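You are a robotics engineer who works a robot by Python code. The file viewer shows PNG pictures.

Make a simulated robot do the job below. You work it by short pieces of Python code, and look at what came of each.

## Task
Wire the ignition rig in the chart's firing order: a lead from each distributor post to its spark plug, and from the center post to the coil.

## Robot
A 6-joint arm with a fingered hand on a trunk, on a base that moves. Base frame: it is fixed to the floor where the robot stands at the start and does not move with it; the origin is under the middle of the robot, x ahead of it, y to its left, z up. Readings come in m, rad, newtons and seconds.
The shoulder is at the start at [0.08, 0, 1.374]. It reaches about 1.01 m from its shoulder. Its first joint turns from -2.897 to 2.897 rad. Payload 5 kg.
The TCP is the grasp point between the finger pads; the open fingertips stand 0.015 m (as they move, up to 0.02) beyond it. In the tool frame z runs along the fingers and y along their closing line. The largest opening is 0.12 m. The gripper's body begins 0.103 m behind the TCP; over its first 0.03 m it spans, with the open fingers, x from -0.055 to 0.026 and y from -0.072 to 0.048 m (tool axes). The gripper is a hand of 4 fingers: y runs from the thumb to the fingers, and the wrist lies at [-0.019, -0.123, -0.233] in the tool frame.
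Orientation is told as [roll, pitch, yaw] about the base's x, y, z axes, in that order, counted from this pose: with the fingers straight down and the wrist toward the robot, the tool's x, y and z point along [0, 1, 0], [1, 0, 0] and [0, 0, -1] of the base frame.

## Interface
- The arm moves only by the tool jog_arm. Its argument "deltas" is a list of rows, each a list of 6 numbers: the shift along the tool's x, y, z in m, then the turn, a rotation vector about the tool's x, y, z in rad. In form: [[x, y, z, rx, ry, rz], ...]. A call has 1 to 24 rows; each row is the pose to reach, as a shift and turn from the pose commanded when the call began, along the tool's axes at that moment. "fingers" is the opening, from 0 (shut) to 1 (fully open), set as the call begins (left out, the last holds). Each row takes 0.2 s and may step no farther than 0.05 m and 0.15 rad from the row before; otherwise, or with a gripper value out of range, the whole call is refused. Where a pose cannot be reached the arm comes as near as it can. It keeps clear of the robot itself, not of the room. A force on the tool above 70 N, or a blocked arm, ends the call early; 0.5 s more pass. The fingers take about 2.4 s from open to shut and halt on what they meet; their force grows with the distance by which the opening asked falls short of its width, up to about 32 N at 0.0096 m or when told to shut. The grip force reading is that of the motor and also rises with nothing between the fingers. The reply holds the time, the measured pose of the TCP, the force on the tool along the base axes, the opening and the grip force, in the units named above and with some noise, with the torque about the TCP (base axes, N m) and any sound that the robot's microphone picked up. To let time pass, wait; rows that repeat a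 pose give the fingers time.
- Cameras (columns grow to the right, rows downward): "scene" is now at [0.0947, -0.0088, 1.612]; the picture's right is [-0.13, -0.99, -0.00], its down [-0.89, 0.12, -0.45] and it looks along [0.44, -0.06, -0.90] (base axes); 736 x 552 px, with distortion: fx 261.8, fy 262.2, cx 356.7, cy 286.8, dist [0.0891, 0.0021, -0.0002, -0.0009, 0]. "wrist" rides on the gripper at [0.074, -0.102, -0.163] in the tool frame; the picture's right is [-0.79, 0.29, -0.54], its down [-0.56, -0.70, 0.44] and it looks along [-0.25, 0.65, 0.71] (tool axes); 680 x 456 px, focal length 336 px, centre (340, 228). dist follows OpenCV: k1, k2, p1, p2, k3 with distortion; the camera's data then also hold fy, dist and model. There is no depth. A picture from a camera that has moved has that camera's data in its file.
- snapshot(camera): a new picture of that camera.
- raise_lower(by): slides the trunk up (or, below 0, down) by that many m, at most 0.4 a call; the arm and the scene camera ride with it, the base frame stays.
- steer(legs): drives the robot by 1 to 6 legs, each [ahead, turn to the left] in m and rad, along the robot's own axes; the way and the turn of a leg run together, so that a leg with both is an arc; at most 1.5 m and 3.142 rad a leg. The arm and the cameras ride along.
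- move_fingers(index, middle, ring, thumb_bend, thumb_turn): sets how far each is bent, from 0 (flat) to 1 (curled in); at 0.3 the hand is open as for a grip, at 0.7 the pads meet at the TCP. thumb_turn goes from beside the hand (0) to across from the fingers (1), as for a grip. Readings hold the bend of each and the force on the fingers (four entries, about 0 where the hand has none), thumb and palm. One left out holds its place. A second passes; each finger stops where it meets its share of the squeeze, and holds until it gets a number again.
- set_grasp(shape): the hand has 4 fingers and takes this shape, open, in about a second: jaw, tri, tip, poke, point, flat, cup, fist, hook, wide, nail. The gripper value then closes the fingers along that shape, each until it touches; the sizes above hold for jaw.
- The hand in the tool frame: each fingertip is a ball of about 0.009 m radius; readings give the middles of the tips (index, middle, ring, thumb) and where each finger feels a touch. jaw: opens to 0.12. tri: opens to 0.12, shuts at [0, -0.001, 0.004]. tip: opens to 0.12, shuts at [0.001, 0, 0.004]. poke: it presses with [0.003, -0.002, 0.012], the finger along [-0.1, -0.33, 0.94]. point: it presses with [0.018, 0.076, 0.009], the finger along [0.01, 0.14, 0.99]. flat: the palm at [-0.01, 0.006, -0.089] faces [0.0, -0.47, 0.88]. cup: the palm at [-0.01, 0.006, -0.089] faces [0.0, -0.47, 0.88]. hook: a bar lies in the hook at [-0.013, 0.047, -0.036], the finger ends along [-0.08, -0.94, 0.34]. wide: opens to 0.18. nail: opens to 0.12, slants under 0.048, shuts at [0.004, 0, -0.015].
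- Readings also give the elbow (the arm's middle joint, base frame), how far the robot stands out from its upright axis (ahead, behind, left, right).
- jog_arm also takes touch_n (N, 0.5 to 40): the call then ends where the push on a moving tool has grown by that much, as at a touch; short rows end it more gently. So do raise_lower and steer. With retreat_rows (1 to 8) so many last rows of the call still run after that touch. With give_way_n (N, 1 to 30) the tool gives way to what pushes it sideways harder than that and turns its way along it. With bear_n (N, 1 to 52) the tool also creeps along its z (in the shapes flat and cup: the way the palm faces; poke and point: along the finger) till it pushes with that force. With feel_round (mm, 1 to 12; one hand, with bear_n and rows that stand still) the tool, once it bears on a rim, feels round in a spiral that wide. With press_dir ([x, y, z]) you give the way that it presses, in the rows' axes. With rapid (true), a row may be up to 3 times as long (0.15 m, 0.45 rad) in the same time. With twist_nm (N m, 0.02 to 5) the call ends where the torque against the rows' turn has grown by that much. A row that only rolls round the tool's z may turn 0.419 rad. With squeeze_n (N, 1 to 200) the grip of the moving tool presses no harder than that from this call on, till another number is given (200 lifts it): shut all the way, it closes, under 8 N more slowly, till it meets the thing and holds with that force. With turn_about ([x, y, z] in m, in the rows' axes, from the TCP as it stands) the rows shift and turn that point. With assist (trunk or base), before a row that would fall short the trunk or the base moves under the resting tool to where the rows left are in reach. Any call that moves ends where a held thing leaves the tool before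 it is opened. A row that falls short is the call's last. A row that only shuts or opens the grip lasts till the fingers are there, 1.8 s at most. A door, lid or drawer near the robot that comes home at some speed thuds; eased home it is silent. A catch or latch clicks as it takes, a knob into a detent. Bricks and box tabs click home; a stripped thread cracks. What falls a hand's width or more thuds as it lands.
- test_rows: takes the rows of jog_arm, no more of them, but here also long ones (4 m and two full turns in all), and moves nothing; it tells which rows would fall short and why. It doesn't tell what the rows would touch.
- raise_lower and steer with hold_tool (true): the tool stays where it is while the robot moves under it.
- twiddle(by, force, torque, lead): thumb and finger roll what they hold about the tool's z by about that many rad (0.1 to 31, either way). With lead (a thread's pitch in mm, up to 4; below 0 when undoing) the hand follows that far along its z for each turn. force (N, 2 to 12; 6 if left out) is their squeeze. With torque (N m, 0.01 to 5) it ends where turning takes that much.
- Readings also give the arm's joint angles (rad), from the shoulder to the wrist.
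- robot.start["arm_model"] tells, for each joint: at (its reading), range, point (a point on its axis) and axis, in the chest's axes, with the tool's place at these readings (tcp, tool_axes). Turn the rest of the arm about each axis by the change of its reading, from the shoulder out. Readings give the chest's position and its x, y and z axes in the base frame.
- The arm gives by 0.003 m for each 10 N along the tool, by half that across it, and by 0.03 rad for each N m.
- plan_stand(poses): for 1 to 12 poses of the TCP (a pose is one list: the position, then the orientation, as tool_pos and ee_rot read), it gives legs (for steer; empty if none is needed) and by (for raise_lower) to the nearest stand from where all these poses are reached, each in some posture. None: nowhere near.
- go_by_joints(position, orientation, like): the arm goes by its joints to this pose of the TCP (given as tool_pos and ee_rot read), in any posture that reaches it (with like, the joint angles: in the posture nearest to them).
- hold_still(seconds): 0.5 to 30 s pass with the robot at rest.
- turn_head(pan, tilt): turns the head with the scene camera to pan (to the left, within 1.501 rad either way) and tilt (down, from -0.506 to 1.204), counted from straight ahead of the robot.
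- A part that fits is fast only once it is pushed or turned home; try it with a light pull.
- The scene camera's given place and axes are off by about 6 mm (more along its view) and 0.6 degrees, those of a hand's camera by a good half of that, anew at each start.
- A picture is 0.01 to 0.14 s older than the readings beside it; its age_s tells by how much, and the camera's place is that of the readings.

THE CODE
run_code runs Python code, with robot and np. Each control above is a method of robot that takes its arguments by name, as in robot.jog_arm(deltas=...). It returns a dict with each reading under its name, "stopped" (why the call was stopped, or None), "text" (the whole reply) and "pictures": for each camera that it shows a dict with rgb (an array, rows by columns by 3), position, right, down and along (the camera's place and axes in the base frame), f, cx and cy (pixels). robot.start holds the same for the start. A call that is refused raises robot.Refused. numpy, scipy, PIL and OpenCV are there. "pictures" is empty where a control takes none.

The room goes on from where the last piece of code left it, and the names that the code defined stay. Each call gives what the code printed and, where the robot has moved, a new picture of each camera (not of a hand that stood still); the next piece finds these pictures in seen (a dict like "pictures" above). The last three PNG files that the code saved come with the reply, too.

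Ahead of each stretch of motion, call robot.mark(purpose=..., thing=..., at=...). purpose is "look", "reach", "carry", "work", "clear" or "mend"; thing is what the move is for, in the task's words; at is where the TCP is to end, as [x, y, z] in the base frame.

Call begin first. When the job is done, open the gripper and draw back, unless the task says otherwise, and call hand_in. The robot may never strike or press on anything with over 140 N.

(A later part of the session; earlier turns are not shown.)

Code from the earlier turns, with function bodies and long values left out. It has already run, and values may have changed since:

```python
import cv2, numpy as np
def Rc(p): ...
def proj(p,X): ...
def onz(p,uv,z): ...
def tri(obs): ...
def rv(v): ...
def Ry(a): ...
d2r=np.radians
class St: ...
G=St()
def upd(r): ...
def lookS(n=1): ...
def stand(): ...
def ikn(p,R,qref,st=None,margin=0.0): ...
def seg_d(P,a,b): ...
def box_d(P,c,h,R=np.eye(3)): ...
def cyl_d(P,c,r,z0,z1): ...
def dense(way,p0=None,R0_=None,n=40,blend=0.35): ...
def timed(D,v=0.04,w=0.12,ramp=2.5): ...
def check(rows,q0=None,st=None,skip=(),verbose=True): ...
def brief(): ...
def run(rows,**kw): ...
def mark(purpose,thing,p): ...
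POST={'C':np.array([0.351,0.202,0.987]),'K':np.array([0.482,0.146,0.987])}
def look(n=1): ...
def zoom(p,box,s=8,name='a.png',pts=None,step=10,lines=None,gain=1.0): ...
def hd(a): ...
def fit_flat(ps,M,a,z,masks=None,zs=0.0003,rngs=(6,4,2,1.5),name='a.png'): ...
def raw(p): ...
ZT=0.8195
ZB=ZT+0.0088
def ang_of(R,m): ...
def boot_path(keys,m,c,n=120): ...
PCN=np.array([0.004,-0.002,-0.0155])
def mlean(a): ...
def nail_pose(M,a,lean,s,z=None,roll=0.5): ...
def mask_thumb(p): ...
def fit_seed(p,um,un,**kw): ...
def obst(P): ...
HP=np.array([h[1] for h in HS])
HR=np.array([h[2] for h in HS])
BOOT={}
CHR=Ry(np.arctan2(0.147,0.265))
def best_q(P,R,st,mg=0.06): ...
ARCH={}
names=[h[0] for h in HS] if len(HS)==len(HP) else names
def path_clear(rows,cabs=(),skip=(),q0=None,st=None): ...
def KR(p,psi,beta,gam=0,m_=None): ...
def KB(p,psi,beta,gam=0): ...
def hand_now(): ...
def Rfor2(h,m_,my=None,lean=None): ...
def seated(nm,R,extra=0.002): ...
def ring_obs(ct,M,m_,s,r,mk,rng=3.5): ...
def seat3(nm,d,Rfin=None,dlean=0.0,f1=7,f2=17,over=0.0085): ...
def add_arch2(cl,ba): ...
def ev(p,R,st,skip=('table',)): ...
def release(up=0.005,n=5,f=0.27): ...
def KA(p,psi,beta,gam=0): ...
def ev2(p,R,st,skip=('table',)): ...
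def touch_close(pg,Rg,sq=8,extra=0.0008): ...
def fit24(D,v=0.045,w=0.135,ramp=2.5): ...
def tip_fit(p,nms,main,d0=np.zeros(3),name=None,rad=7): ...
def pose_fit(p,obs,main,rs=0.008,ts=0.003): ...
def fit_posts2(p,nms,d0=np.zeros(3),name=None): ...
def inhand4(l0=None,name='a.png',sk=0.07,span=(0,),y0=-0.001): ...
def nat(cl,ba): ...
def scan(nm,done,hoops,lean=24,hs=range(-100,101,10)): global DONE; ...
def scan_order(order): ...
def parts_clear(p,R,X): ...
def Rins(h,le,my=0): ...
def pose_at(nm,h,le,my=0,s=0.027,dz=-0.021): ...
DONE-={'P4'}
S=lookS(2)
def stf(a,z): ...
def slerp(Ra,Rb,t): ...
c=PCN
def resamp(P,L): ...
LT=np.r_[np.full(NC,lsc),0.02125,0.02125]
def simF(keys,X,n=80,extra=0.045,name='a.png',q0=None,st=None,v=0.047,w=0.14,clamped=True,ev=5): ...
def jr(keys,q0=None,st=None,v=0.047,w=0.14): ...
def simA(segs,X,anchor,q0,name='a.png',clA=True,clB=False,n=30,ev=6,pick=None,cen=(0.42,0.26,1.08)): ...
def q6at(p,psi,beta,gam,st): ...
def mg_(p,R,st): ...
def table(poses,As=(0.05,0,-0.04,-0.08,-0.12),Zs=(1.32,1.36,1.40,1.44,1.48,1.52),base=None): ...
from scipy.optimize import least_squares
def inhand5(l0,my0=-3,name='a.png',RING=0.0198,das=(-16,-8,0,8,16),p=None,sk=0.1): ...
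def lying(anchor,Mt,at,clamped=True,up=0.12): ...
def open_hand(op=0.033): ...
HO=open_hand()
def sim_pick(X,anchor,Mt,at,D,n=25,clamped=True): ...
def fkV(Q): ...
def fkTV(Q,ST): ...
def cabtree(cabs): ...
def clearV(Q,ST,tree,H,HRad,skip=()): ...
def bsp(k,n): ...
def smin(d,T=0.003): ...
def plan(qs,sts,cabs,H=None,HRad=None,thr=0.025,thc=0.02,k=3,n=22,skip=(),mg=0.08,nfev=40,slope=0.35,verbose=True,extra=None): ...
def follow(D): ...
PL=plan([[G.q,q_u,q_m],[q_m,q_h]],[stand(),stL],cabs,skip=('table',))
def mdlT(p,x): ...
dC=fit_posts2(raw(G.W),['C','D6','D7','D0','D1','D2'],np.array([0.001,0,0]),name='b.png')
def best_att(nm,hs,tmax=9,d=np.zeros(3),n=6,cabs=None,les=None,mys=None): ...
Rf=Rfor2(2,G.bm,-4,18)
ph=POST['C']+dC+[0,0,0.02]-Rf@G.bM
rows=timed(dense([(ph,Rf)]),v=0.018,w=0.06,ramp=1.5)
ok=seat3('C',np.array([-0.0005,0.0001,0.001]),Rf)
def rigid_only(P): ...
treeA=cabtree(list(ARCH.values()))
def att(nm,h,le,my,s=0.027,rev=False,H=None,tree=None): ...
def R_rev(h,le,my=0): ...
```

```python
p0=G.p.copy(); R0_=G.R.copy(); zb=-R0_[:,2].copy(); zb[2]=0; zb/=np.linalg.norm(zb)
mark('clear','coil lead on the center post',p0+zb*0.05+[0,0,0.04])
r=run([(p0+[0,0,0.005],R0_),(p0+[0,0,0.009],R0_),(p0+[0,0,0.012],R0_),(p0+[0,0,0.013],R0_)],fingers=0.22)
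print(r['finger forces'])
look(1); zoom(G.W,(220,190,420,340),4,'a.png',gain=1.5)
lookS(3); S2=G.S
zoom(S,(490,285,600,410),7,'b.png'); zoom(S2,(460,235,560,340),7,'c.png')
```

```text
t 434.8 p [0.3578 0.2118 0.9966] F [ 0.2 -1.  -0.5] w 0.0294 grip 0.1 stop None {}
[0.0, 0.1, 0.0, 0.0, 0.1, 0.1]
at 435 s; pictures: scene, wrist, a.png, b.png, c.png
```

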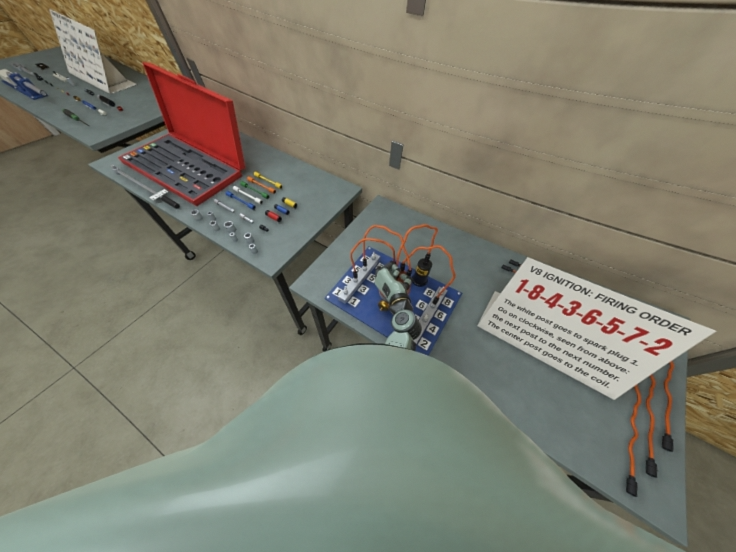

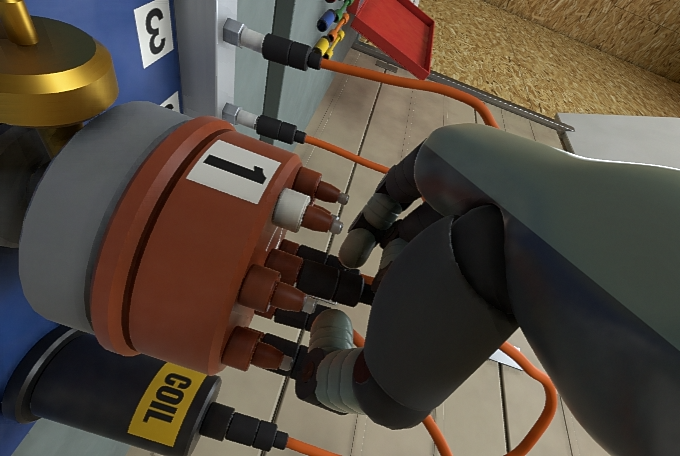

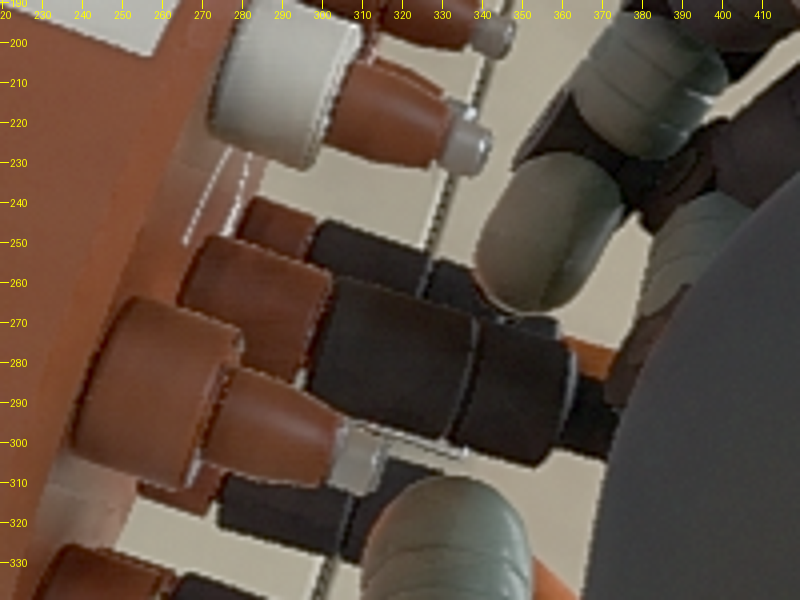

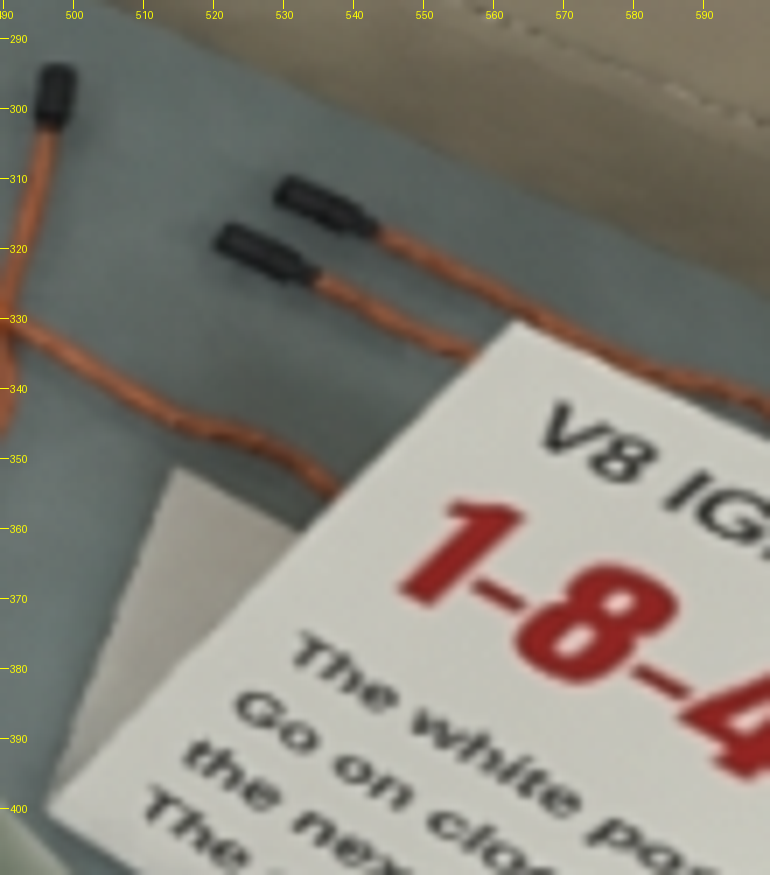

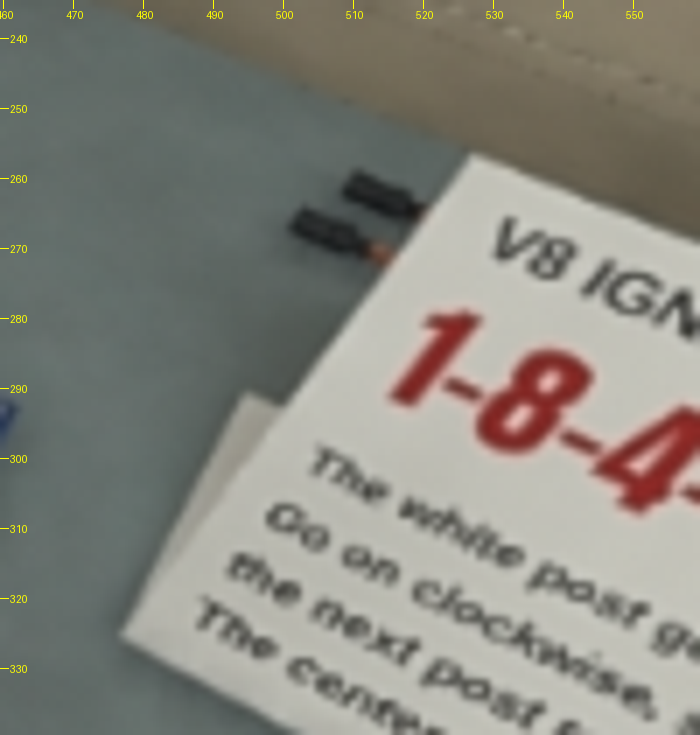

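```python
zoom(S,(340,280,500,375),6,'a.png',pts=[proj(S,POST[k])[0] for k in ('K','P7','P5','P8','D5','C','D2')])
zoom(S2,(330,230,490,345),6,'b.png',pts=[proj(S2,POST[k])[0] for k in ('P7','P1','P8','P4','P2')])
```

```text
at 435 s; pictures: a.png, b.png
```

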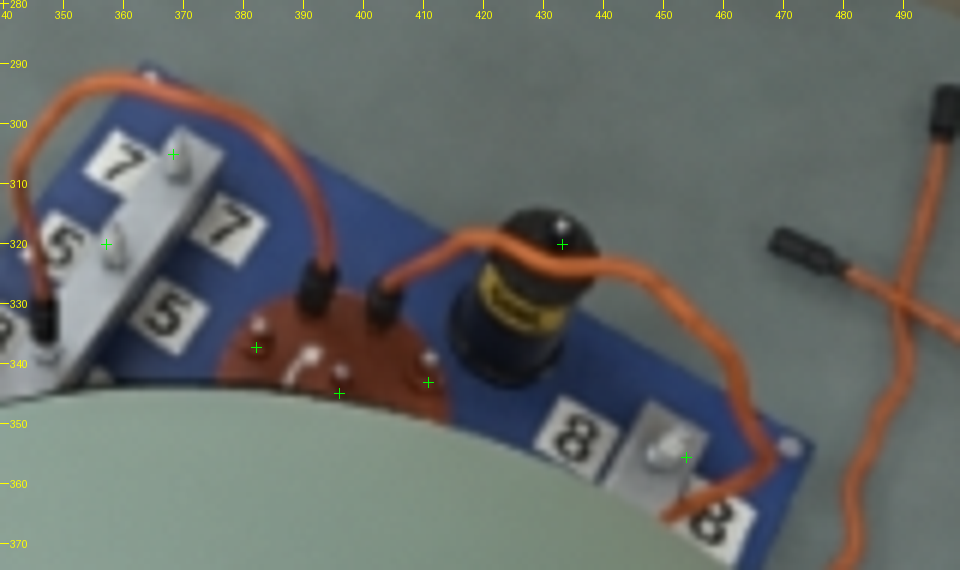

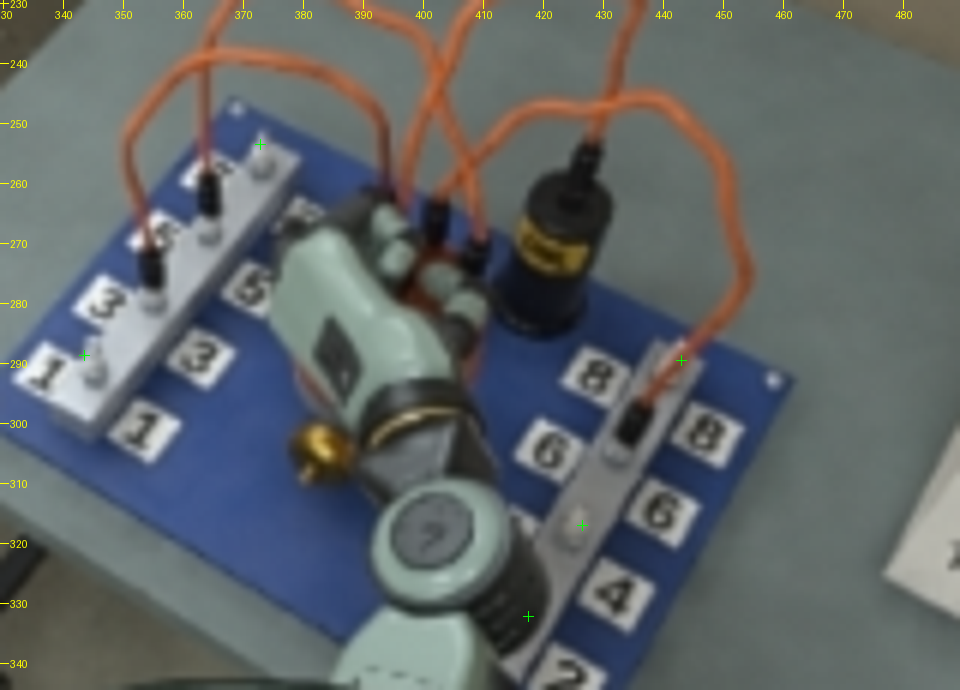

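```python
OBS=[(S,POST['K'],(433.2,317)),(S,POST['D5'],(411.2,339)),(S,POST['C'],(396.3,341.2)),(S,POST['D2'],(382.5,333.6)),(S,POST['P7'],(369,302)),(S,POST['P8'],(452.3,352.2)),
     (S,np.array([0.6324,0.046,0.8283]),(468,319.5)),(S,np.array([0.3186,-0.0675,0.8283]),None),(S2,POST['P7'],(373,251.5)),(S2,POST['P1'],(344.6,286.3)),(S2,POST['P4'],(425.8,314.5))]
OBS=[o for o in OBS if o[2]]
def scal(p,x=None):
    x=SCX if x is None else x; R=Rc(p); q=dict(p); q['position']=p['position']+R@x[:3]; R=R@rv(x[3:]); q['right'],q['down'],q['along']=R.T; return q
s=least_squares(lambda x:np.r_[np.concatenate([proj(scal(p,x),X)[0]-uv for p,X,uv in OBS])/0.5,x[:3]/[0.006,0.006,0.01],x[3:]/0.012],np.zeros(6),x_scale=0.005)
SCX=s.x; print(SCX,(s.fun[:-6]*0.5).round(1))
Sa,Sb=scal(S),scal(S2)
print('corner',tri([(Sa,(563,330)),(Sb,(526.8,256.4))]))
print('foot',tri([(Sa,(496,400)),(Sb,(476.5,325.3))]),tri([(Sa,(514.3,351)),(Sb,(494.6,290.4))]))
print('L2',tri([(Sa,(521,318)),(Sb,(501.6,265.8))]),onz(Sa,(521,318),ZB),onz(Sa,(534.5,324),ZB))
print('L1',tri([(Sa,(529.6,311.5)),(Sb,(509,260.8))]),onz(Sa,(529.6,311.5),ZB),onz(Sa,(543,317.3),ZB))
```

```text
[-0.003   0.0044 -0.0116 -0.0057  0.0005 -0.0018] [-0.3  0.  -0.4  0.3 -0.2  0.   0.   0.1 -0.   0.3  0.7 -0.2 -0.4  0.1  0.3 -0.  -0.3 -0.3  0.5 -0.4]
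corner (array([ 0.5657, -0.1226,  1.0909]), [0.0005, 0.0005])
foot (array([ 0.419 , -0.1226,  0.8284]), [0.0009, 0.0009]) (array([ 0.6085, -0.1246,  0.8291]), [0.0004, 0.0004])
L2 (array([ 0.7431, -0.1059,  0.8341]), [0.0001, 0.0001]) [ 0.7476 -0.1074  0.8283] [ 0.7498 -0.1518  0.8283]
L1 (array([ 0.7864, -0.1225,  0.8349]), [0.0001, 0.0001]) [ 0.7919 -0.1245  0.8283] [ 0.794  -0.1686  0.8283]
at 435 s; pictures: none, as the robot has not moved
```

```python
_obst0=obst
CHR2=Ry(np.arctan2(0.147,0.263))
def obst(P):
    o=_obst0(P); o['chart']=box_d(P,(0.4925,-0.334,0.9595),(0.004,0.211,0.151),CHR2); o['foot']=box_d(P,[0.514,-0.334,ZT+0.004],(0.096,0.211,0.005)); return o
treeA=cabtree(list(ARCH.values()))
NMS=list(names)+['fore']*9+['upper']
def evq(p,R,st,skip=('table',),H=None,tree=None,mg=0.05):
    q=best_q(p,R,st,mg)
    if q is None: return None
    _,_,dr,dc=clearV(q[None],st,tree or treeA,HO if H is None else H,HR,skip)
    return q,float(dr.min()),NMS[dr.argmin()],float(dc.min()),NMS[dc.argmin()]
M2_,a2_=np.array([0.745,-0.106,ZB]),d2r(91); M1_,a1_=np.array([0.789,-0.123,ZB]),d2r(90)
for nm,M_,a_b in (('L2',M2_,a2_),('L1',M1_,a1_)):
  print(nm)
  for le in (-30,-20,-10,0):
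    for yaw in (-25,-12,0):
        m_=mlean(d2r(le)); pin=M_-0.0265*hd(a_b); pin[2]=0.83
        p,R=KR(pin,np.degrees(a_b)+yaw,0,-1.2,m_); best=[]
        for a_ in (0.27,0.31,0.35,0.39):
            bb=None
            for z in np.arange(1.30,1.561,0.02):
                e=evq(p,R,stf(a_,z))
                if e and e[0][2]>0.45:
                    sc=min(e[1],0.03)+min(e[3],0.01)
                    if bb is None or sc>bb[0]: bb=(sc,z,e)
            best.append('-' if bb is None else 'z%.2f r%.0f%s c%.0f'%(bb[1],bb[2][1]*1e3,bb[2][2][:2],bb[2][3]*1e3))
        print('  ',le,yaw,' | '.join(best))
```

```text
L2
   -30 -25 z1.40 r73id c-19 | z1.44 r73id c-18 | z1.48 r73id c-3 | z1.52 r73id c29
   -30 -12 z1.42 r67fo c-27 | z1.46 r68fo c-21 | z1.50 r69fo c-2 | z1.54 r70fo c33
   -30 0 z1.44 r40fo c-10 | z1.48 r42fo c-3 | z1.52 r43fo c19 | z1.54 r45fo c16
   -20 -25 z1.42 r57fo c-2 | z1.46 r59fo c3 | z1.50 r60fo c23 | z1.52 r62fo c15
   -20 -12 z1.44 r32fo c10 | z1.48 r33fo c20 | z1.50 r35fo c7 | z1.54 r36fo c39
   -20 0 z1.44 r8fo c12 | z1.48 r9fo c21 | z1.50 r11fo c10 | z1.54 r12fo c41
   -10 -25 z1.42 r22fo c-0 | z1.46 r24fo c4 | z1.50 r25fo c21 | z1.52 r27fo c17
   -10 -12 z1.44 r-2fo c31 | z1.46 r0fo c11 | z1.50 r1fo c28 | z1.52 r3fo c24
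   -10 0 z1.42 r-19fo c23 | z1.46 r-18fo c28 | z1.48 r-16fo c15 | z1.52 r-16fo c42
   0 -25 z1.42 r-11fo c13 | z1.46 r-9fo c16 | z1.50 r-8fo c33 | z1.52 r-6fo c29
   0 -12 z1.40 r-28fo c17 | z1.44 r-24fo c15 | z1.48 r-23fo c25 | z1.50 r-22fo c19
   0 0 z1.36 r-49fo c12 | z1.42 r-47fo c18 | z1.46 r-44fo c26 | z1.48 r-40fo c19
L1
   -30 -25 z1.30 r29id c-46 | z1.36 r29id c-35 | z1.32 r26fo c-23 | z1.46 r29id c20
   -30 -12 z1.34 r32id c-44 | z1.40 r32id c-24 | z1.44 r32id c-14 | z1.48 r32id c11
   -30 0 z1.38 r36id c-9 | z1.42 r36id c-12 | z1.46 r36id c2 | z1.48 r36id c-9
   -20 -25 z1.32 r32id c-37 | z1.38 r32id c-23 | z1.42 r32id c-19 | z1.46 r32id c-0
   -20 -12 z1.34 r33id c-30 | z1.40 r33id c-14 | z1.44 r33id c-6 | z1.48 r33id c18
   -20 0 z1.36 r12fo c-7 | z1.40 r15fo c-13 | z1.44 r18fo c-6 | z1.48 r21fo c18
   -10 -25 z1.34 r26fo c-14 | z1.40 r28fo c5 | z1.44 r32fo c12 | z1.48 r35id c38
   -10 -12 z1.34 r4fo c-9 | z1.40 r5fo c8 | z1.44 r9fo c17 | z1.46 r13fo c3
   -10 0 z1.34 r-14fo c8 | z1.38 r-11fo c-0 | z1.42 r-8fo c4 | z1.46 r-5fo c24
   0 -25 z1.34 r-5fo c-4 | z1.40 r-4fo c13 | z1.44 r-1fo c23 | z1.46 r4fo c9
   0 -12 z1.32 r-23fo c2 | z1.38 r-19fo c13 | z1.42 r-16fo c18 | z1.44 r-12fo c6
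   0 0 z1.30 r-45fo c17 | z1.34 r-39fo c5 | z1.40 r-36fo c31 | z1.42 r-30fo c15
at 435 s; pictures: none, as the robot has not moved
```

```python
LE=-22; m=mlean(d2r(LE)); YAW=-10
pin=M2_-0.0265*hd(a2_); pin[2]=0.83
pg,Rg=KR(pin,np.degrees(a2_)+YAW,0,-1.2)
stL=stf(0.31,1.48); print(evq(pg,Rg,stL)); 
q_h=best_q(pg+[0,0,0.05],Rg,stL)
pm,Rm=KR((0.40,-0.09,1.15),110,35,0); q_m=best_q(pm,Rm,stand()); print(q_m)
q_u=ikn(G.p+[-0.06,-0.02,0.06],G.R,G.q); print(q_u)
q_v=best_q(*KR((0.28,0.05,1.13),150,55,0),stand()); print(q_v)
PL=plan([[G.q,q_u,q_v,q_m],[q_m,q_h]],[stand(),stL],list(ARCH.values()),skip=('table',),thr=0.035,thc=0.03,verbose=3)
print([len(fit24(D)) for D,_ in PL])
```

```text
(array([ 0.8546,  0.7028,  0.5228, -0.3446, -0.5529, -0.1011]), 0.03587302627522259, 'fore', 0.015162089561458144, 'fore')
[ 0.4448  0.2136  1.9766 -0.5264 -1.1867 -0.7267]
None
None
Traceback (most recent call last):
  File "code232", line 9, in <module>
    PL=plan([[G.q,q_u,q_v,q_m],[q_m,q_h]],[stand(),stL],list(ARCH.values()),skip=('table',),thr=0.035,thc=0.03,verbose=3)
  File "code210", line 34, in plan
    L=np.array(L); s=np.r_[0,np.cumsum(np.linalg.norm(np.diff(L,axis=0),axis=1))]; s/=s[-1]
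ValueError: setting an array element with a sequence. The requested array has an inhomogeneous shape after 1 dimensions. The detected shape was (4,) + inhomogeneous part.
at 435 s; pictures: none, as the robot has not moved
```

```python
q_u=ikn(G.p+[-0.035,-0.005,0.05],G.R,G.q); print(q_u)
q_v=best_q(*KR((0.33,0.06,1.19),140,45,10),stand(),0.0); print(q_v)
PL=plan([[G.q,q_u,q_v,q_m],[q_m,q_h]],[stand(),stL],list(ARCH.values()),skip=('table',),thr=0.035,thc=0.03,verbose=3,mg=0.05)
print([len(fit24(D)) for D,_ in PL])
```

```text
[ 0.2771 -0.1616  1.9254  0.8784 -0.6222 -2.2039]
[ 0.3373 -0.0903  2.3164 -0.0311 -0.8881 -1.2026]
0 [0.358 0.212 0.997] [ 0.28 -0.08  1.7   1.07 -0.55 -2.43] rigid 0.004 thumb cab 0.006 ring
3 [0.314 0.204 1.024] [ 0.32 -0.16  1.9   0.93 -0.71 -2.13] rigid 0.029 thumb cab 0.032 idx
6 [0.308 0.179 1.058] [ 0.39 -0.17  2.03  0.85 -0.83 -1.88] rigid 0.047 idx cab 0.030 idx
9 [0.32  0.144 1.09 ] [ 0.47 -0.13  2.11  0.79 -0.93 -1.66] rigid 0.076 idx cab 0.034 idx
12 [0.338 0.107 1.117] [ 0.54 -0.06  2.15  0.72 -1.02 -1.45] rigid 0.112 idx cab 0.039 idx
15 [0.355 0.07  1.137] [ 0.6   0.    2.17  0.64 -1.09 -1.24] rigid 0.142 idx cab 0.030 idx
18 [0.375 0.031 1.151] [ 0.65  0.08  2.16  0.55 -1.16 -1.06] rigid 0.177 idx cab 0.048 idx
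21 [ 0.396 -0.014  1.16 ] [ 0.71  0.18  2.11  0.49 -1.25 -0.9 ] rigid 0.213 idx cab 0.087 idx
24 [0.532 0.06  1.144] [ 0.71  0.18  2.11  0.49 -1.25 -0.9 ] rigid 0.154 thumb cab 0.086 cam
27 [0.668 0.134 1.128] [ 0.71  0.18  2.11  0.49 -1.25 -0.9 ] rigid 0.099 fore cab 0.030 cam
30 [0.668 0.08  1.117] [ 0.78  0.22  2.07  0.42 -1.31 -0.81] rigid 0.097 fore cab 0.032 fore
33 [0.671 0.021 1.106] [ 0.86  0.3   1.98  0.37 -1.41 -0.71] rigid 0.097 fore cab 0.032 fore
36 [ 0.681 -0.038  1.094] [ 0.93  0.41  1.83  0.32 -1.49 -0.63] rigid 0.092 thumb cab 0.032 fore
39 [ 0.703 -0.089  1.074] [ 0.97  0.54  1.6   0.28 -1.49 -0.6 ] rigid 0.078 thumb cab 0.031 fore
42 [ 0.73  -0.127  1.035] [ 0.97  0.65  1.31  0.2  -1.38 -0.59] rigid 0.094 thumb cab 0.033 fore
45 [ 0.748 -0.148  0.965] [ 0.93  0.69  1.04  0.04 -1.15 -0.49] rigid 0.068 fore cab 0.032 fore
48 [ 0.746 -0.142  0.867] [ 0.85  0.61  0.85 -0.26 -0.78 -0.21] rigid 0.033 fore cab -0.001 fore
[11, 14]
at 435 s; pictures: none, as the robot has not moved
```

```python
mark('reach','fifth lead, its boot behind the chart',pg)
r=run(fit24(follow(PL[0][0]),v=0.04),fingers=0.27); assert not r['stopped']
t0=G.r['t']; upd(robot.steer(legs=[[0.31,0]])); print('drive',G.r['t']-t0); brief()
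upd(robot.raise_lower(by=round(float(stL[3]-stand()[3]),3))); print(stand(),stL)
r=run(fit24(follow(PL[1][0]),v=0.04))
look(2)
zoom(G.W,(220,230,420,400),5,'b.png',gain=1.5,pts=proj(raw(G.W),np.array([M2_,M2_-0.0425*hd(a2_)])))
```

```text
t 437.7 p [ 0.3951 -0.0143  1.1591] F [ 0.  -0.8 -0.2] w 0.0321 grip 0.1 stop None {}
drive 2.400000000000034
t 440.1 p [0.6674 0.1339 1.1589] F [ 0.   0.9 -0.7] w 0.0321 grip 0.2 stop None {}
(np.float64(0.007335122072952439), np.float64(0.11578845358745787), np.float64(0.4975545149043812), np.float64(1.479)) (np.float64(0.007646885508488299), np.float64(0.11520552262292749), np.float64(0.4987585951480418), 1.48)
t 444.6 p [ 0.7458 -0.1413  0.8662] F [-0.4  0.5 -0.2] w 0.0321 grip 0.1 stop None {}
at 445 s; pictures: scene, wrist, b.png
```

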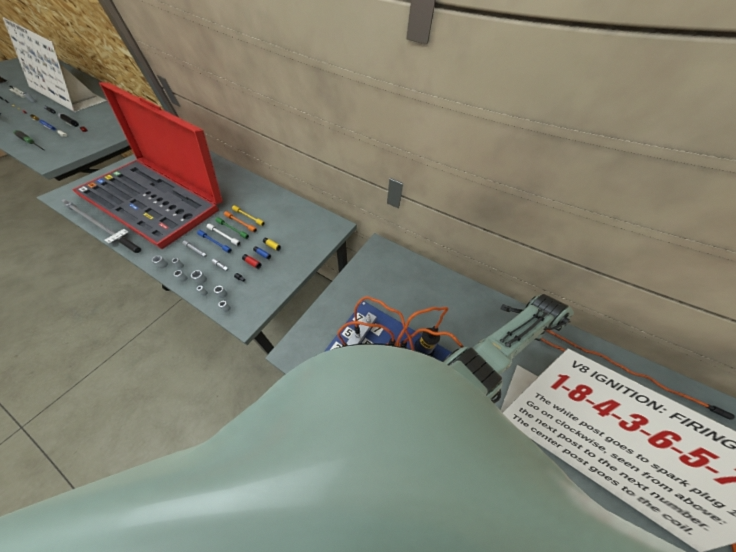

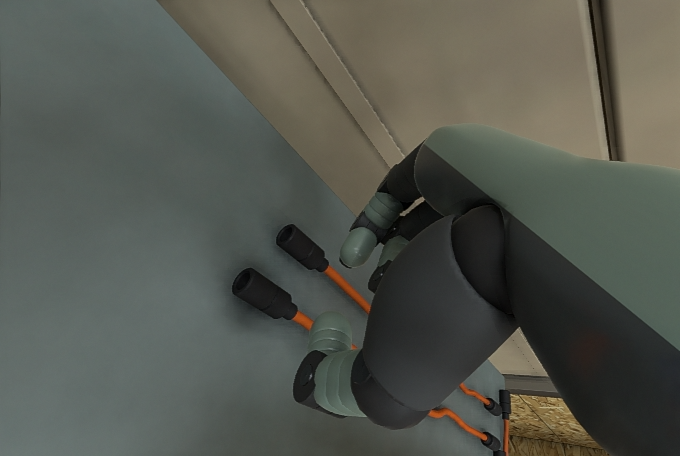

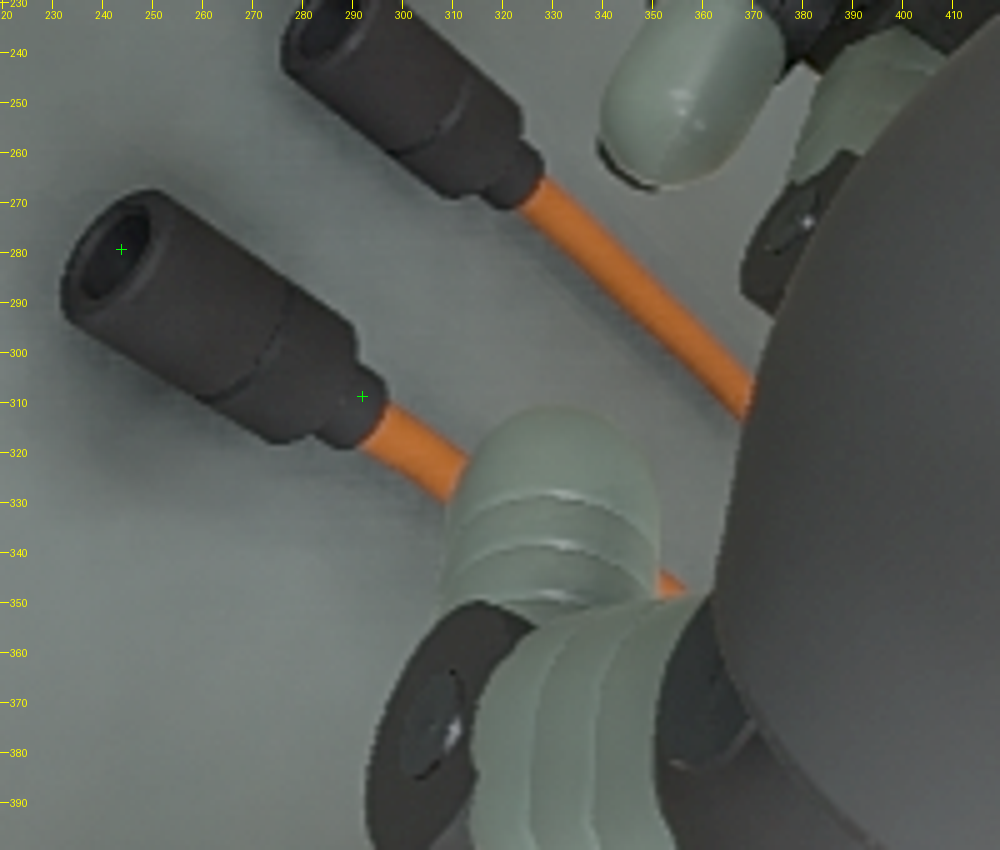

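```python
Wr=raw(G.W)
M2_,a2_=fit_seed(Wr,(243,280),(293,312),masks=[mask_thumb(G.W)],name='a.png')
M1_,a1_=fit_seed(Wr,(286,235),(324,267),masks=[mask_thumb(G.W)],name=None)
BOOT['L1']=(M1_,a1_)
def boot_d(P,M_,a_): return np.minimum(seg_d(P,M_-0.006*hd(a_),M_-0.027*hd(a_))-0.0098,seg_d(P,M_-0.03*hd(a_),M_-0.15*hd(a_)-[0,0,0.004])-0.005)
H25=open_hand(0.026)
for s_ in (0.0265,0.018,0.011):
  for le in (-22,-28):
    o=[]
    for yaw in (-10,0,8):
      for gam in (-1,4):
        pin=M2_-s_*hd(a2_); pin[2]=0.8305
        p,R=KR(pin,np.degrees(a2_)+yaw,0,gam,mlean(d2r(le))); e=evq(p,R,stand(),mg=0.02)
        o.append('%d/%d: L1 %.0f %s'%(yaw,gam,1e3*(boot_d(p+H25@R.T,M1_,a1_)-HR).min(),'-' if e is None else 'r%.0f c%.0f q%.2f'%(e[1]*1e3,e[3]*1e3,e[0][2])))
    print(s_,le,' | '.join(o))
```

```text
boot [ 0.7434 -0.1048  1.5649  0.8292] deg 89.7 sd [0.0003 0.0004 0.0045 0.0006] (45, 0.37)
boot [ 0.7881 -0.1218  1.5699  0.8285] deg 89.9 sd [0.0003 0.0003 0.0057 0.0003] (46, 0.43)
0.0265 -22 -10/-1: L1 -10 r39 c7 q0.57 | -10/4: L1 -7 r38 c-9 q0.67 | 0/-1: L1 -9 r18 c7 q0.62 | 0/4: L1 -6 r15 c-3 q0.70 | 8/-1: L1 -5 r2 c13 q0.62 | 8/4: L1 -3 r-4 c6 q0.69
0.0265 -28 -10/-1: L1 -11 r59 c1 q0.55 | -10/4: L1 -8 r59 c-16 q0.65 | 0/-1: L1 -9 r38 c-5 q0.65 | 0/4: L1 -6 r36 c-16 q0.72 | 8/-1: L1 -5 r21 c-2 q0.68 | 8/4: L1 -3 r16 c-10 q0.73
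0.018 -22 -10/-1: L1 -8 r46 c0 q0.61 | -10/4: L1 -6 r46 c-13 q0.70 | 0/-1: L1 -4 r26 c1 q0.66 | 0/4: L1 -2 r23 c-8 q0.73 | 8/-1: L1 1 r9 c7 q0.66 | 8/4: L1 2 r4 c1 q0.72
0.018 -28 -10/-1: L1 -9 r67 c-5 q0.58 | -10/4: L1 -6 r67 c-20 q0.67 | 0/-1: L1 -4 r46 c-11 q0.67 | 0/4: L1 -2 r43 c-22 q0.74 | 8/-1: L1 1 r28 c-7 q0.71 | 8/4: L1 2 r24 c-16 q0.76
0.011 -22 -10/-1: L1 -4 r52 c-5 q0.63 | -10/4: L1 -2 r52 c-17 q0.72 | 0/-1: L1 2 r32 c-4 q0.68 | 0/4: L1 3 r29 c-13 q0.75 | 8/-1: L1 6 r15 c2 q0.68 | 8/4: L1 7 r10 c-5 q0.74
0.011 -28 -10/-1: L1 -4 r73 c-10 q0.60 | -10/4: L1 -2 r73 c-23 q0.69 | 0/-1: L1 2 r52 c-15 q0.70 | 0/4: L1 3 r50 c-27 q0.76 | 8/-1: L1 6 r34 c-10 q0.73 | 8/4: L1 7 r30 c-21 q0.78
at 445 s; pictures: a.png
```

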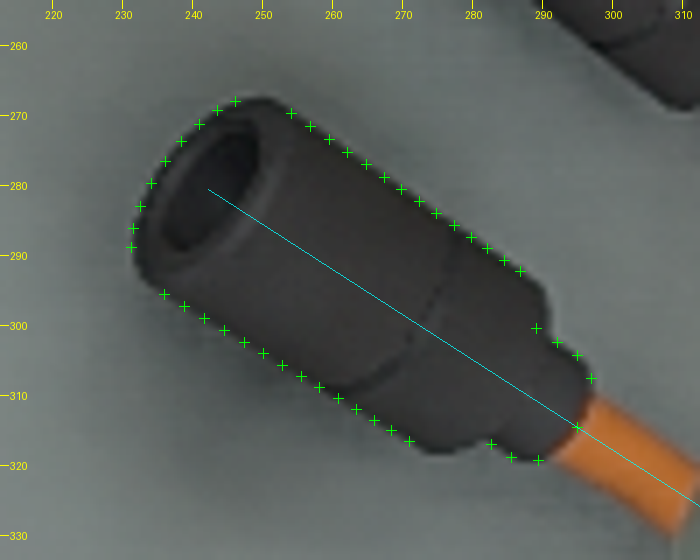

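```python
for u_ in (0.72,0.745):
  for v_ in (0.02,0.05,0.08):
    o=[]
    for le in (12,18,24):
        p,R=KR((u_,v_,0.83),91,0,-1.2,mlean(d2r(le))); e=evq(p,R,stand(),mg=0.02)
        o.append('%d: %s'%(le,'-' if e is None else 'r%.0f c%.0f q3 %.2f q6 %.2f'%(e[1]*1e3,e[3]*1e3,e[0][2],e[0][4])))
    print(u_,v_,' | '.join(o))
```

```text
0.72 0.02 12: r31 c-21 q3 0.84 q6 -0.89 | 18: r14 c-4 q3 0.73 q6 -0.90 | 24: r-3 c13 q3 0.57 q6 -0.90
0.72 0.05 12: r56 c-38 q3 0.90 q6 -0.89 | 18: r40 c-26 q3 0.81 q6 -0.90 | 24: r24 c-9 q3 0.69 q6 -0.91
0.72 0.08 12: r71 c-42 q3 0.96 q6 -0.89 | 18: r66 c-42 q3 0.88 q6 -0.90 | 24: r51 c-31 q3 0.77 q6 -0.91
0.745 0.02 12: r38 c-4 q3 0.65 q6 -0.81 | 18: r21 c21 q3 0.48 q6 -0.80 | 24: -
0.745 0.05 12: r64 c-20 q3 0.74 q6 -0.82 | 18: r47 c-6 q3 0.61 q6 -0.82 | 24: r31 c24 q3 0.39 q6 -0.80
0.745 0.08 12: r76 c-34 q3 0.80 q6 -0.82 | 18: r73 c-22 q3 0.70 q6 -0.83 | 24: r57 c-7 q3 0.56 q6 -0.83
at 445 s; pictures: none, as the robot has not moved
```

```python
pin=M2_-0.011*hd(a2_); pin[2]=0.830
pg,Rg=KR(pin,np.degrees(a2_)+3,0,-0.5,mlean(d2r(-22)))
Dg=[KR(pin+(np.array([0.7435,0.05,0.8315])-pin)*t+[0,0,0.0015*np.sin(np.pi*t)],np.degrees(a2_)+3-2*t,0,-0.5-0.7*t,mlean(d2r(-22+40*t**1.1))) for t in np.linspace(0,1,60)]
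rows=timed(Dg,v=0.025,w=0.09,ramp=2); cc=check(rows,q0=best_q(pg,Rg,stand(),0),skip=('table',))
_,_,dr,dc=clearV(np.array(cc['qs']),stand(),treeA,HP,HR,('table',)); print(dr.min(1).round(3),dc.min(1).round(3))
assert dr.min()>0.018
p0=G.p.copy(); top=pg+[0,0,0.005]
rows0=timed(dense([(top+[0,0,0.016],Rg),(top,Rg)]),v=0.006,w=0.05,ramp=0.8)+[(top-[0,0,0.0013*k],Rg) for k in range(1,7)]
r=run(rows0,touch_n=2.5,fingers=0.215)
tw=G.p+G.tips[[0,3]]@G.R.T; print((tw[:,2]-ZT).round(4))
if tw[:,2].mean()-ZT<0.0135:
    r=run([(G.p-[0,0,0.0005],G.R)]*4,fingers=0.0,squeeze_n=7); print(r['finger forces'])
look(1); zoom(G.W,(240,220,420,360),4,'b.png',gain=1.5)
```

```text
rows 10 clear (0.028, 'fore', 'chart', 0) joint margin 0.61 max step 0.09 end q [ 0.84  0.62  0.65  0.63 -0.83 -0.57]
[0.027 0.031 0.034 0.037 0.038 0.04  0.042 0.044 0.046 0.046] [-0.004 -0.007 -0.009 -0.01  -0.01  -0.011 -0.01  -0.01  -0.009 -0.009]
t 448.4 p [ 0.7446 -0.1238  0.8187] F [-0.6  0.8  2.2] w 0.0261 grip 0.1 stop stopped in row 16: the force on the tool changed by as much as was asked; the commanded pose now lies on the row's line, as far along as the tool got {'touch': [[0.0083, 0.0166, -0.0065], None, None, None]}
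[0.0119 0.0128]
t 450.5 p [ 0.7442 -0.124   0.8181] F [-0.1 -0.4  2.7] w 0.0121 grip 7.6 stop None {'touch': [[0.0053, 0.007, -0.0117], None, None, [0.0024, -0.0096, -0.0168]]}
[6.7, 0.1, 0.0, 0.0, 4.7, 0.1]
at 450 s; pictures: scene, wrist, b.png
```

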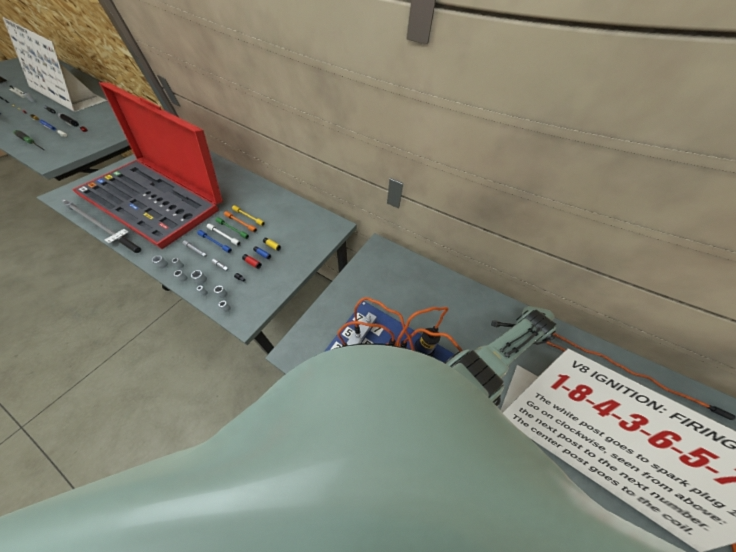

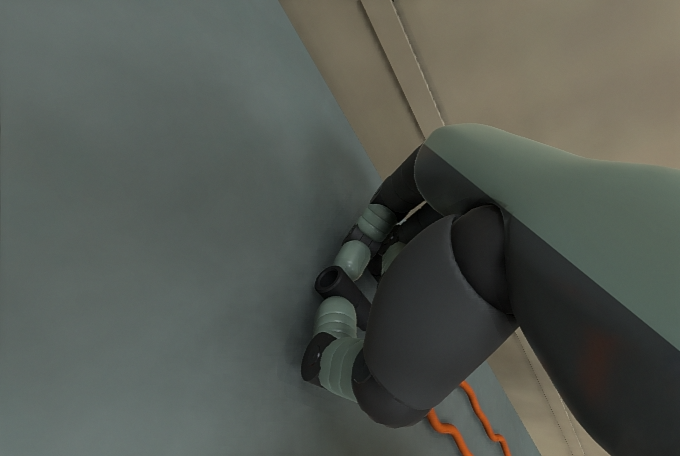

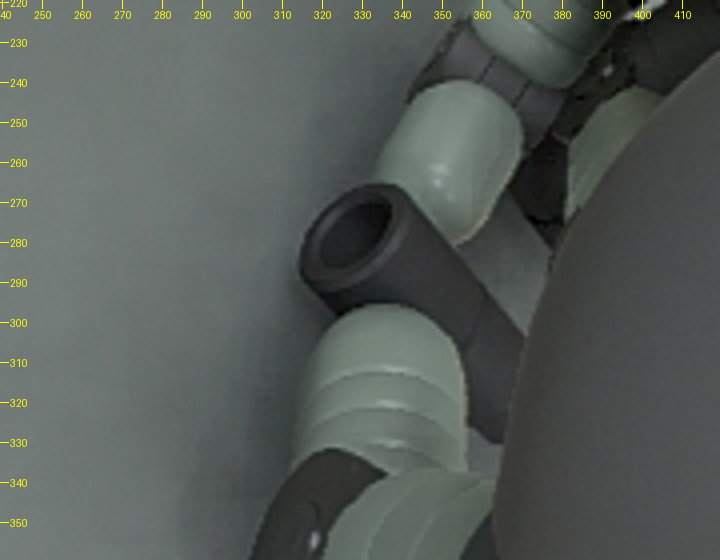

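```python
Dg2=follow([(p+[0,0,0.0012],R) for p,R in Dg])
mark('carry','fifth lead out from behind the chart',Dg2[-1][0])
r=run(timed(Dg2,v=0.025,w=0.09,ramp=2))
LE=18; m=mlean(d2r(LE)); pE,RE=G.p.copy(),G.R.copy(); mw=hd(d2r(90.5))
mark('reach','fifth lead, a full grip on its boot',pE-mw*0.0155)
r=run([(pE,RE),(pE+[0,0,0.001],RE),(pE-mw*0.005+[0,0,0.002],RE),(pE-mw*0.011+[0,0,0.002],RE),(pE-mw*0.0155+[0,0,0.002],RE)],fingers=0.25)
look(2)
Mx=pE+RE@PCN+mw*0.011; Mx[2]=ZB
M2_,a2_=fit_flat([raw(G.W)],Mx,d2r(90),0.8288,[mask_thumb(G.W)],zs=0.0004,name='a.png')
pg,Rg=nail_pose(M2_,a2_,LE,0.0265,roll=1.2); print(pg,G.p,evq(pg,Rg,stand(),mg=0.02))
```

```text
t 452.9 p [0.7439 0.0518 0.814 ] F [ 0.3 -0.8  0.5] w 0.0114 grip 3.1 stop None {'touch': [[0.0048, 0.0071, -0.0153], None, None, [0.0042, -0.0097, -0.016]]}
t 455.5 p [0.7443 0.0356 0.8156] F [-0.6 -1.2  1.1] w 0.0303 grip 0.0 stop None {}
boot [0.7404 0.0602 1.6211 0.8297] deg 92.9 sd [0.0005 0.0001 0.0071 0.0009] (33, 0.29)
[0.7433 0.0348 0.814 ] [0.7431 0.0354 0.8149] (array([ 0.8703,  0.6796,  0.5347,  0.6829, -0.8301, -0.6876]), 0.029270243876207337, 'fore', 0.009910385083825645, 'fore')
at 455 s; pictures: scene, wrist, a.png
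```

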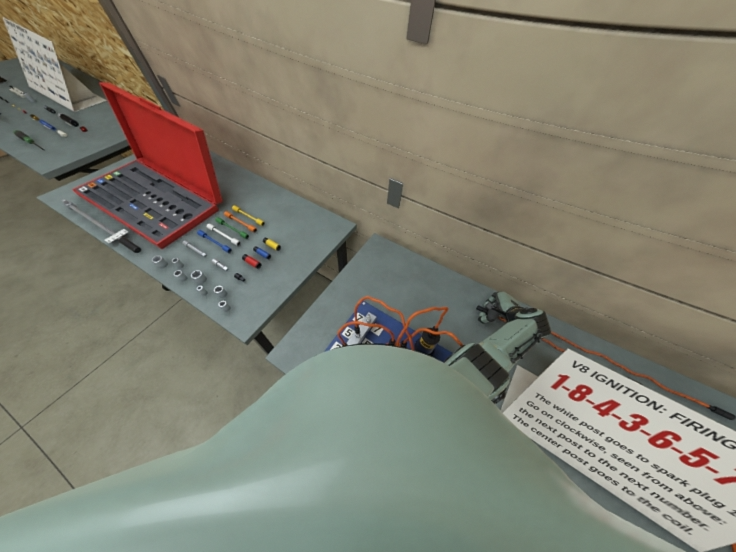

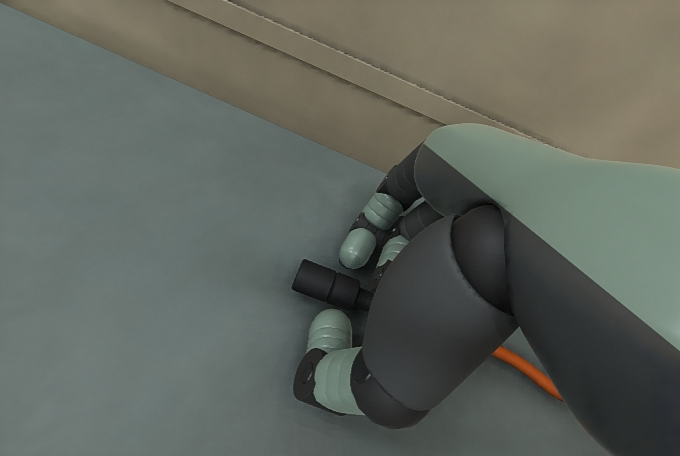

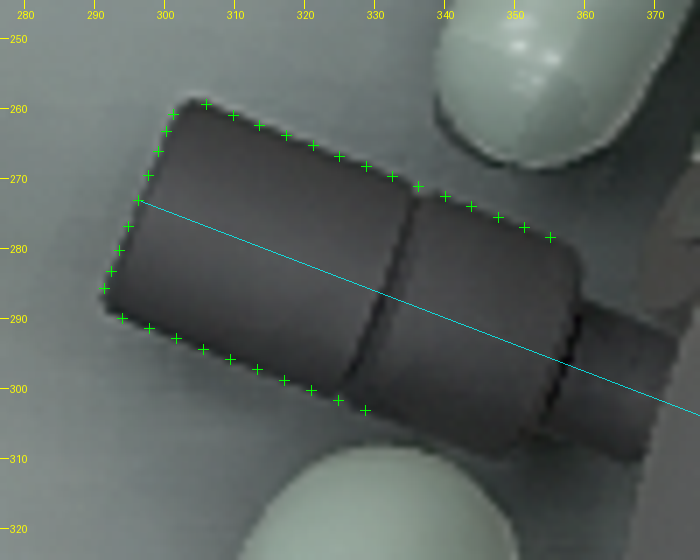

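```python
def jr2(D,q0=None,st=None,ev=2,v=0.047,w=0.14,H=None,tree=None):
    st=st or stand(); rows=timed(D,v=v,w=w); cc=check(rows,q0=q0,st=st,skip=('table',))
    if cc:
        Q=np.array(cc['qs']); p,R,dr,dc=clearV(Q,st,tree or treeA,HP if H is None else H,HR,('table',))
        for i in list(range(0,len(Q)-1,ev))+[len(Q)-1]: print(i,(p[i]+R[i]@PCN).round(3),Q[i].round(2),'r %.0f %s c %.0f %s'%(dr[i].min()*1e3,NMS[dr[i].argmin()],dc[i].min()*1e3,NMS[dc[i].argmin()]))
        print('min: rigid %.0f cable %.0f'%(dr.min()*1e3,dc.min()*1e3))
    return cc
k0=(pg+Rg@PCN,)+tuple(ang_of(Rg,m)); P7=POST['P7']
keys=[k0,KB((0.765,0.07,0.92),95,-4,0),KB((0.77,0.19,1.08),100,-20,0),KB((0.745,0.33,1.20),111,-12,-4),KB((0.695,0.385,1.215),140,17,-21),KB((0.635,0.42,1.18),180,37,-56),KB((0.585,0.425,1.125),198,46,-79),KB((0.538,0.412,1.063),196,55,-86),KB((0.487,0.39,1.003),185,68,-82),KB(P7+[0,0,0.053],150,90,-50)]
cc=jr2(boot_path(keys,m,c,n=400))
```

```text
row 17 of 34 unreachable [0.6913 0.3823 1.1998] last q [ 0.2258  0.9259  1.3547  0.1983 -1.9914 -0.3261]
at 455 s; pictures: none, as the robot has not moved
```

```python
keys=[k0,KB((0.765,0.07,0.92),95,-4,0),KB((0.77,0.19,1.07),100,-20,0),KB((0.752,0.335,1.18),111,-14,-3),KB((0.705,0.40,1.19),140,11,-17),KB((0.645,0.435,1.155),179,32,-52),KB((0.592,0.435,1.105),198,44,-78),KB((0.542,0.416,1.052),196,55,-86),KB((0.488,0.39,1.0),185,68,-82),KB(P7+[0,0,0.053],150,90,-50)]
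cc=jr2(boot_path(keys,m,c,n=400))
neck=M2_-0.0425*hd(a2_)
XL2=resamp([neck,[0.745,-0.12,0.824],[0.75,-0.45,0.824]],LT)
if cc: o_,rows=simF(keys,XL2,ev=8)
```

```text
rows 34 clear (0.022, 'thumb', 'P5', 33) joint margin 0.00 max step 0.18 end q [-0.57  0.16  1.43 -1.32 -1.79  0.23]
0 [0.745 0.037 0.839] [ 0.87  0.67  0.59  0.67 -0.86 -0.66] r 30 fore c 7 fore
2 [0.763 0.062 0.905] [ 0.84  0.63  0.83  0.63 -1.04 -0.5 ] r 45 fore c -0 fore
4 [0.768 0.11  0.982] [ 0.8   0.62  1.03  0.68 -1.23 -0.34] r 60 idx c -0 fore
6 [0.77 0.17 1.05] [ 0.75  0.64  1.15  0.77 -1.35 -0.19] r 56 ring c -1 fore
8 [0.767 0.238 1.113] [ 0.64  0.66  1.29  0.73 -1.45 -0.04] r 54 ring c -3 fore
10 [0.757 0.312 1.169] [ 0.52  0.73  1.37  0.66 -1.57  0.06] r 57 ring c -10 fore
12 [0.739 0.363 1.185] [ 0.4   0.83  1.32  0.56 -1.71 -0.05] r 65 ring c 1 fore
14 [0.721 0.385 1.189] [ 0.31  0.89  1.28  0.42 -1.83 -0.21] r 77 palm c 28 fore
16 [0.702 0.402 1.19 ] [ 0.21  0.92  1.27  0.26 -1.92 -0.38] r 96 palm c 54 fore
18 [0.684 0.418 1.184] [ 0.11  0.94  1.23  0.06 -1.98 -0.57] r 118 palm c 81 fore
20 [0.665 0.431 1.17 ] [-0.01  0.92  1.22 -0.17 -2.   -0.73] r 146 palm c 78 fore
22 [0.64  0.435 1.152] [-0.13  0.83  1.29 -0.45 -1.98 -0.87] r 171 fore c 45 fore
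24 [0.61  0.435 1.123] [-0.25  0.69  1.37 -0.72 -1.9  -0.92] r 151 fore c 21 fore
26 [0.563 0.426 1.075] [-0.35  0.55  1.38 -0.94 -1.84 -0.67] r 138 fore c 25 fore
28 [0.503 0.398 1.015] [-0.43  0.35  1.47 -1.06 -1.82 -0.34] r 113 thumb c 25 fore
30 [0.467 0.378 0.98 ] [-0.5   0.24  1.47 -1.17 -1.83  0.  ] r 58 thumb c 29 fore
32 [0.448 0.367 0.962] [-0.56  0.17  1.43 -1.3  -1.8   0.22] r 23 thumb c 13 thumb
33 [0.448 0.366 0.961] [-0.57  0.16  1.43 -1.32 -1.79  0.23] r 22 thumb c 12 thumb
min: rigid 22 cable -10
rows 34 clear (0.022, 'thumb', 'P5', 33) joint margin 0.00 max step 0.18 end q [-0.57  0.16  1.43 -1.32 -1.79  0.23]
   P6D4 hand [0.1541, 'thumb'] 33 arm 0.0 8
   P3D3 hand [0.0674, 'flange'] 33 arm 0.025 24
   P5D5 hand [0.0122, 'thumb'] 33 arm 0.06 24
   KC hand [0.1682, 'thumb'] 33 arm -0.007 10
q2 min 0.16 q3 min 0.59 q6 min -2.00 q7 -0.92..0.23
[0.742 0.034 0.83 ] tail [ 0.762 -0.373  0.825] cable hd -87 r 0.392 boot hd -111 slope -7 mom -0.00267 wall 0.123
[0.765 0.07  0.92 ] tail [ 0.759 -0.325  0.825] cable hd -91 r 0.380 boot hd -95 slope -7 mom -0.00524 wall 0.114
[0.769 0.126 1.001] tail [ 0.768 -0.24   0.825] cable hd -91 r 0.351 boot hd -96 slope -7 mom -0.00537 wall 0.107
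[0.77  0.192 1.072] tail [ 0.778 -0.133  0.828] cable hd -89 r 0.310 boot hd -96 slope -0 mom -0.00571 wall 0.101
[0.764 0.267 1.137] tail [0.79  0.014 0.828] cable hd -85 r 0.239 boot hd -95 slope 0 mom -0.00718 wall 0.094
[0.747 0.349 1.183] tail [0.804 0.151 0.852] cable hd -74 r 0.190 boot hd -96 slope 35 mom -0.00856 wall 0.081
[0.684 0.418 1.184] tail [0.852 0.338 0.881] cable hd -26 r 0.171 boot hd 105 slope 86 mom -0.00844 wall 0.033
[0.605 0.435 1.118] tail [0.828 0.468 0.867] cable hd 8 r 0.214 boot hd -76 slope 65 mom -0.00236 wall 0.052
[0.537 0.414 1.047] tail [0.797 0.464 0.849] cable hd 11 r 0.256 boot hd -20 slope 29 mom -0.000545 wall 0.053
[0.474 0.382 0.986] tail [0.756 0.426 0.845] cable hd 9 r 0.282 boot hd 22 slope 23 mom -0.000277 wall 0.093
[0.448 0.366 0.916] tail [0.73  0.398 0.828] cable hd 6 r 0.284 boot hd 46 slope 0 mom 1.98e-06 P7 0.055
at 455 s; pictures: a.png
```

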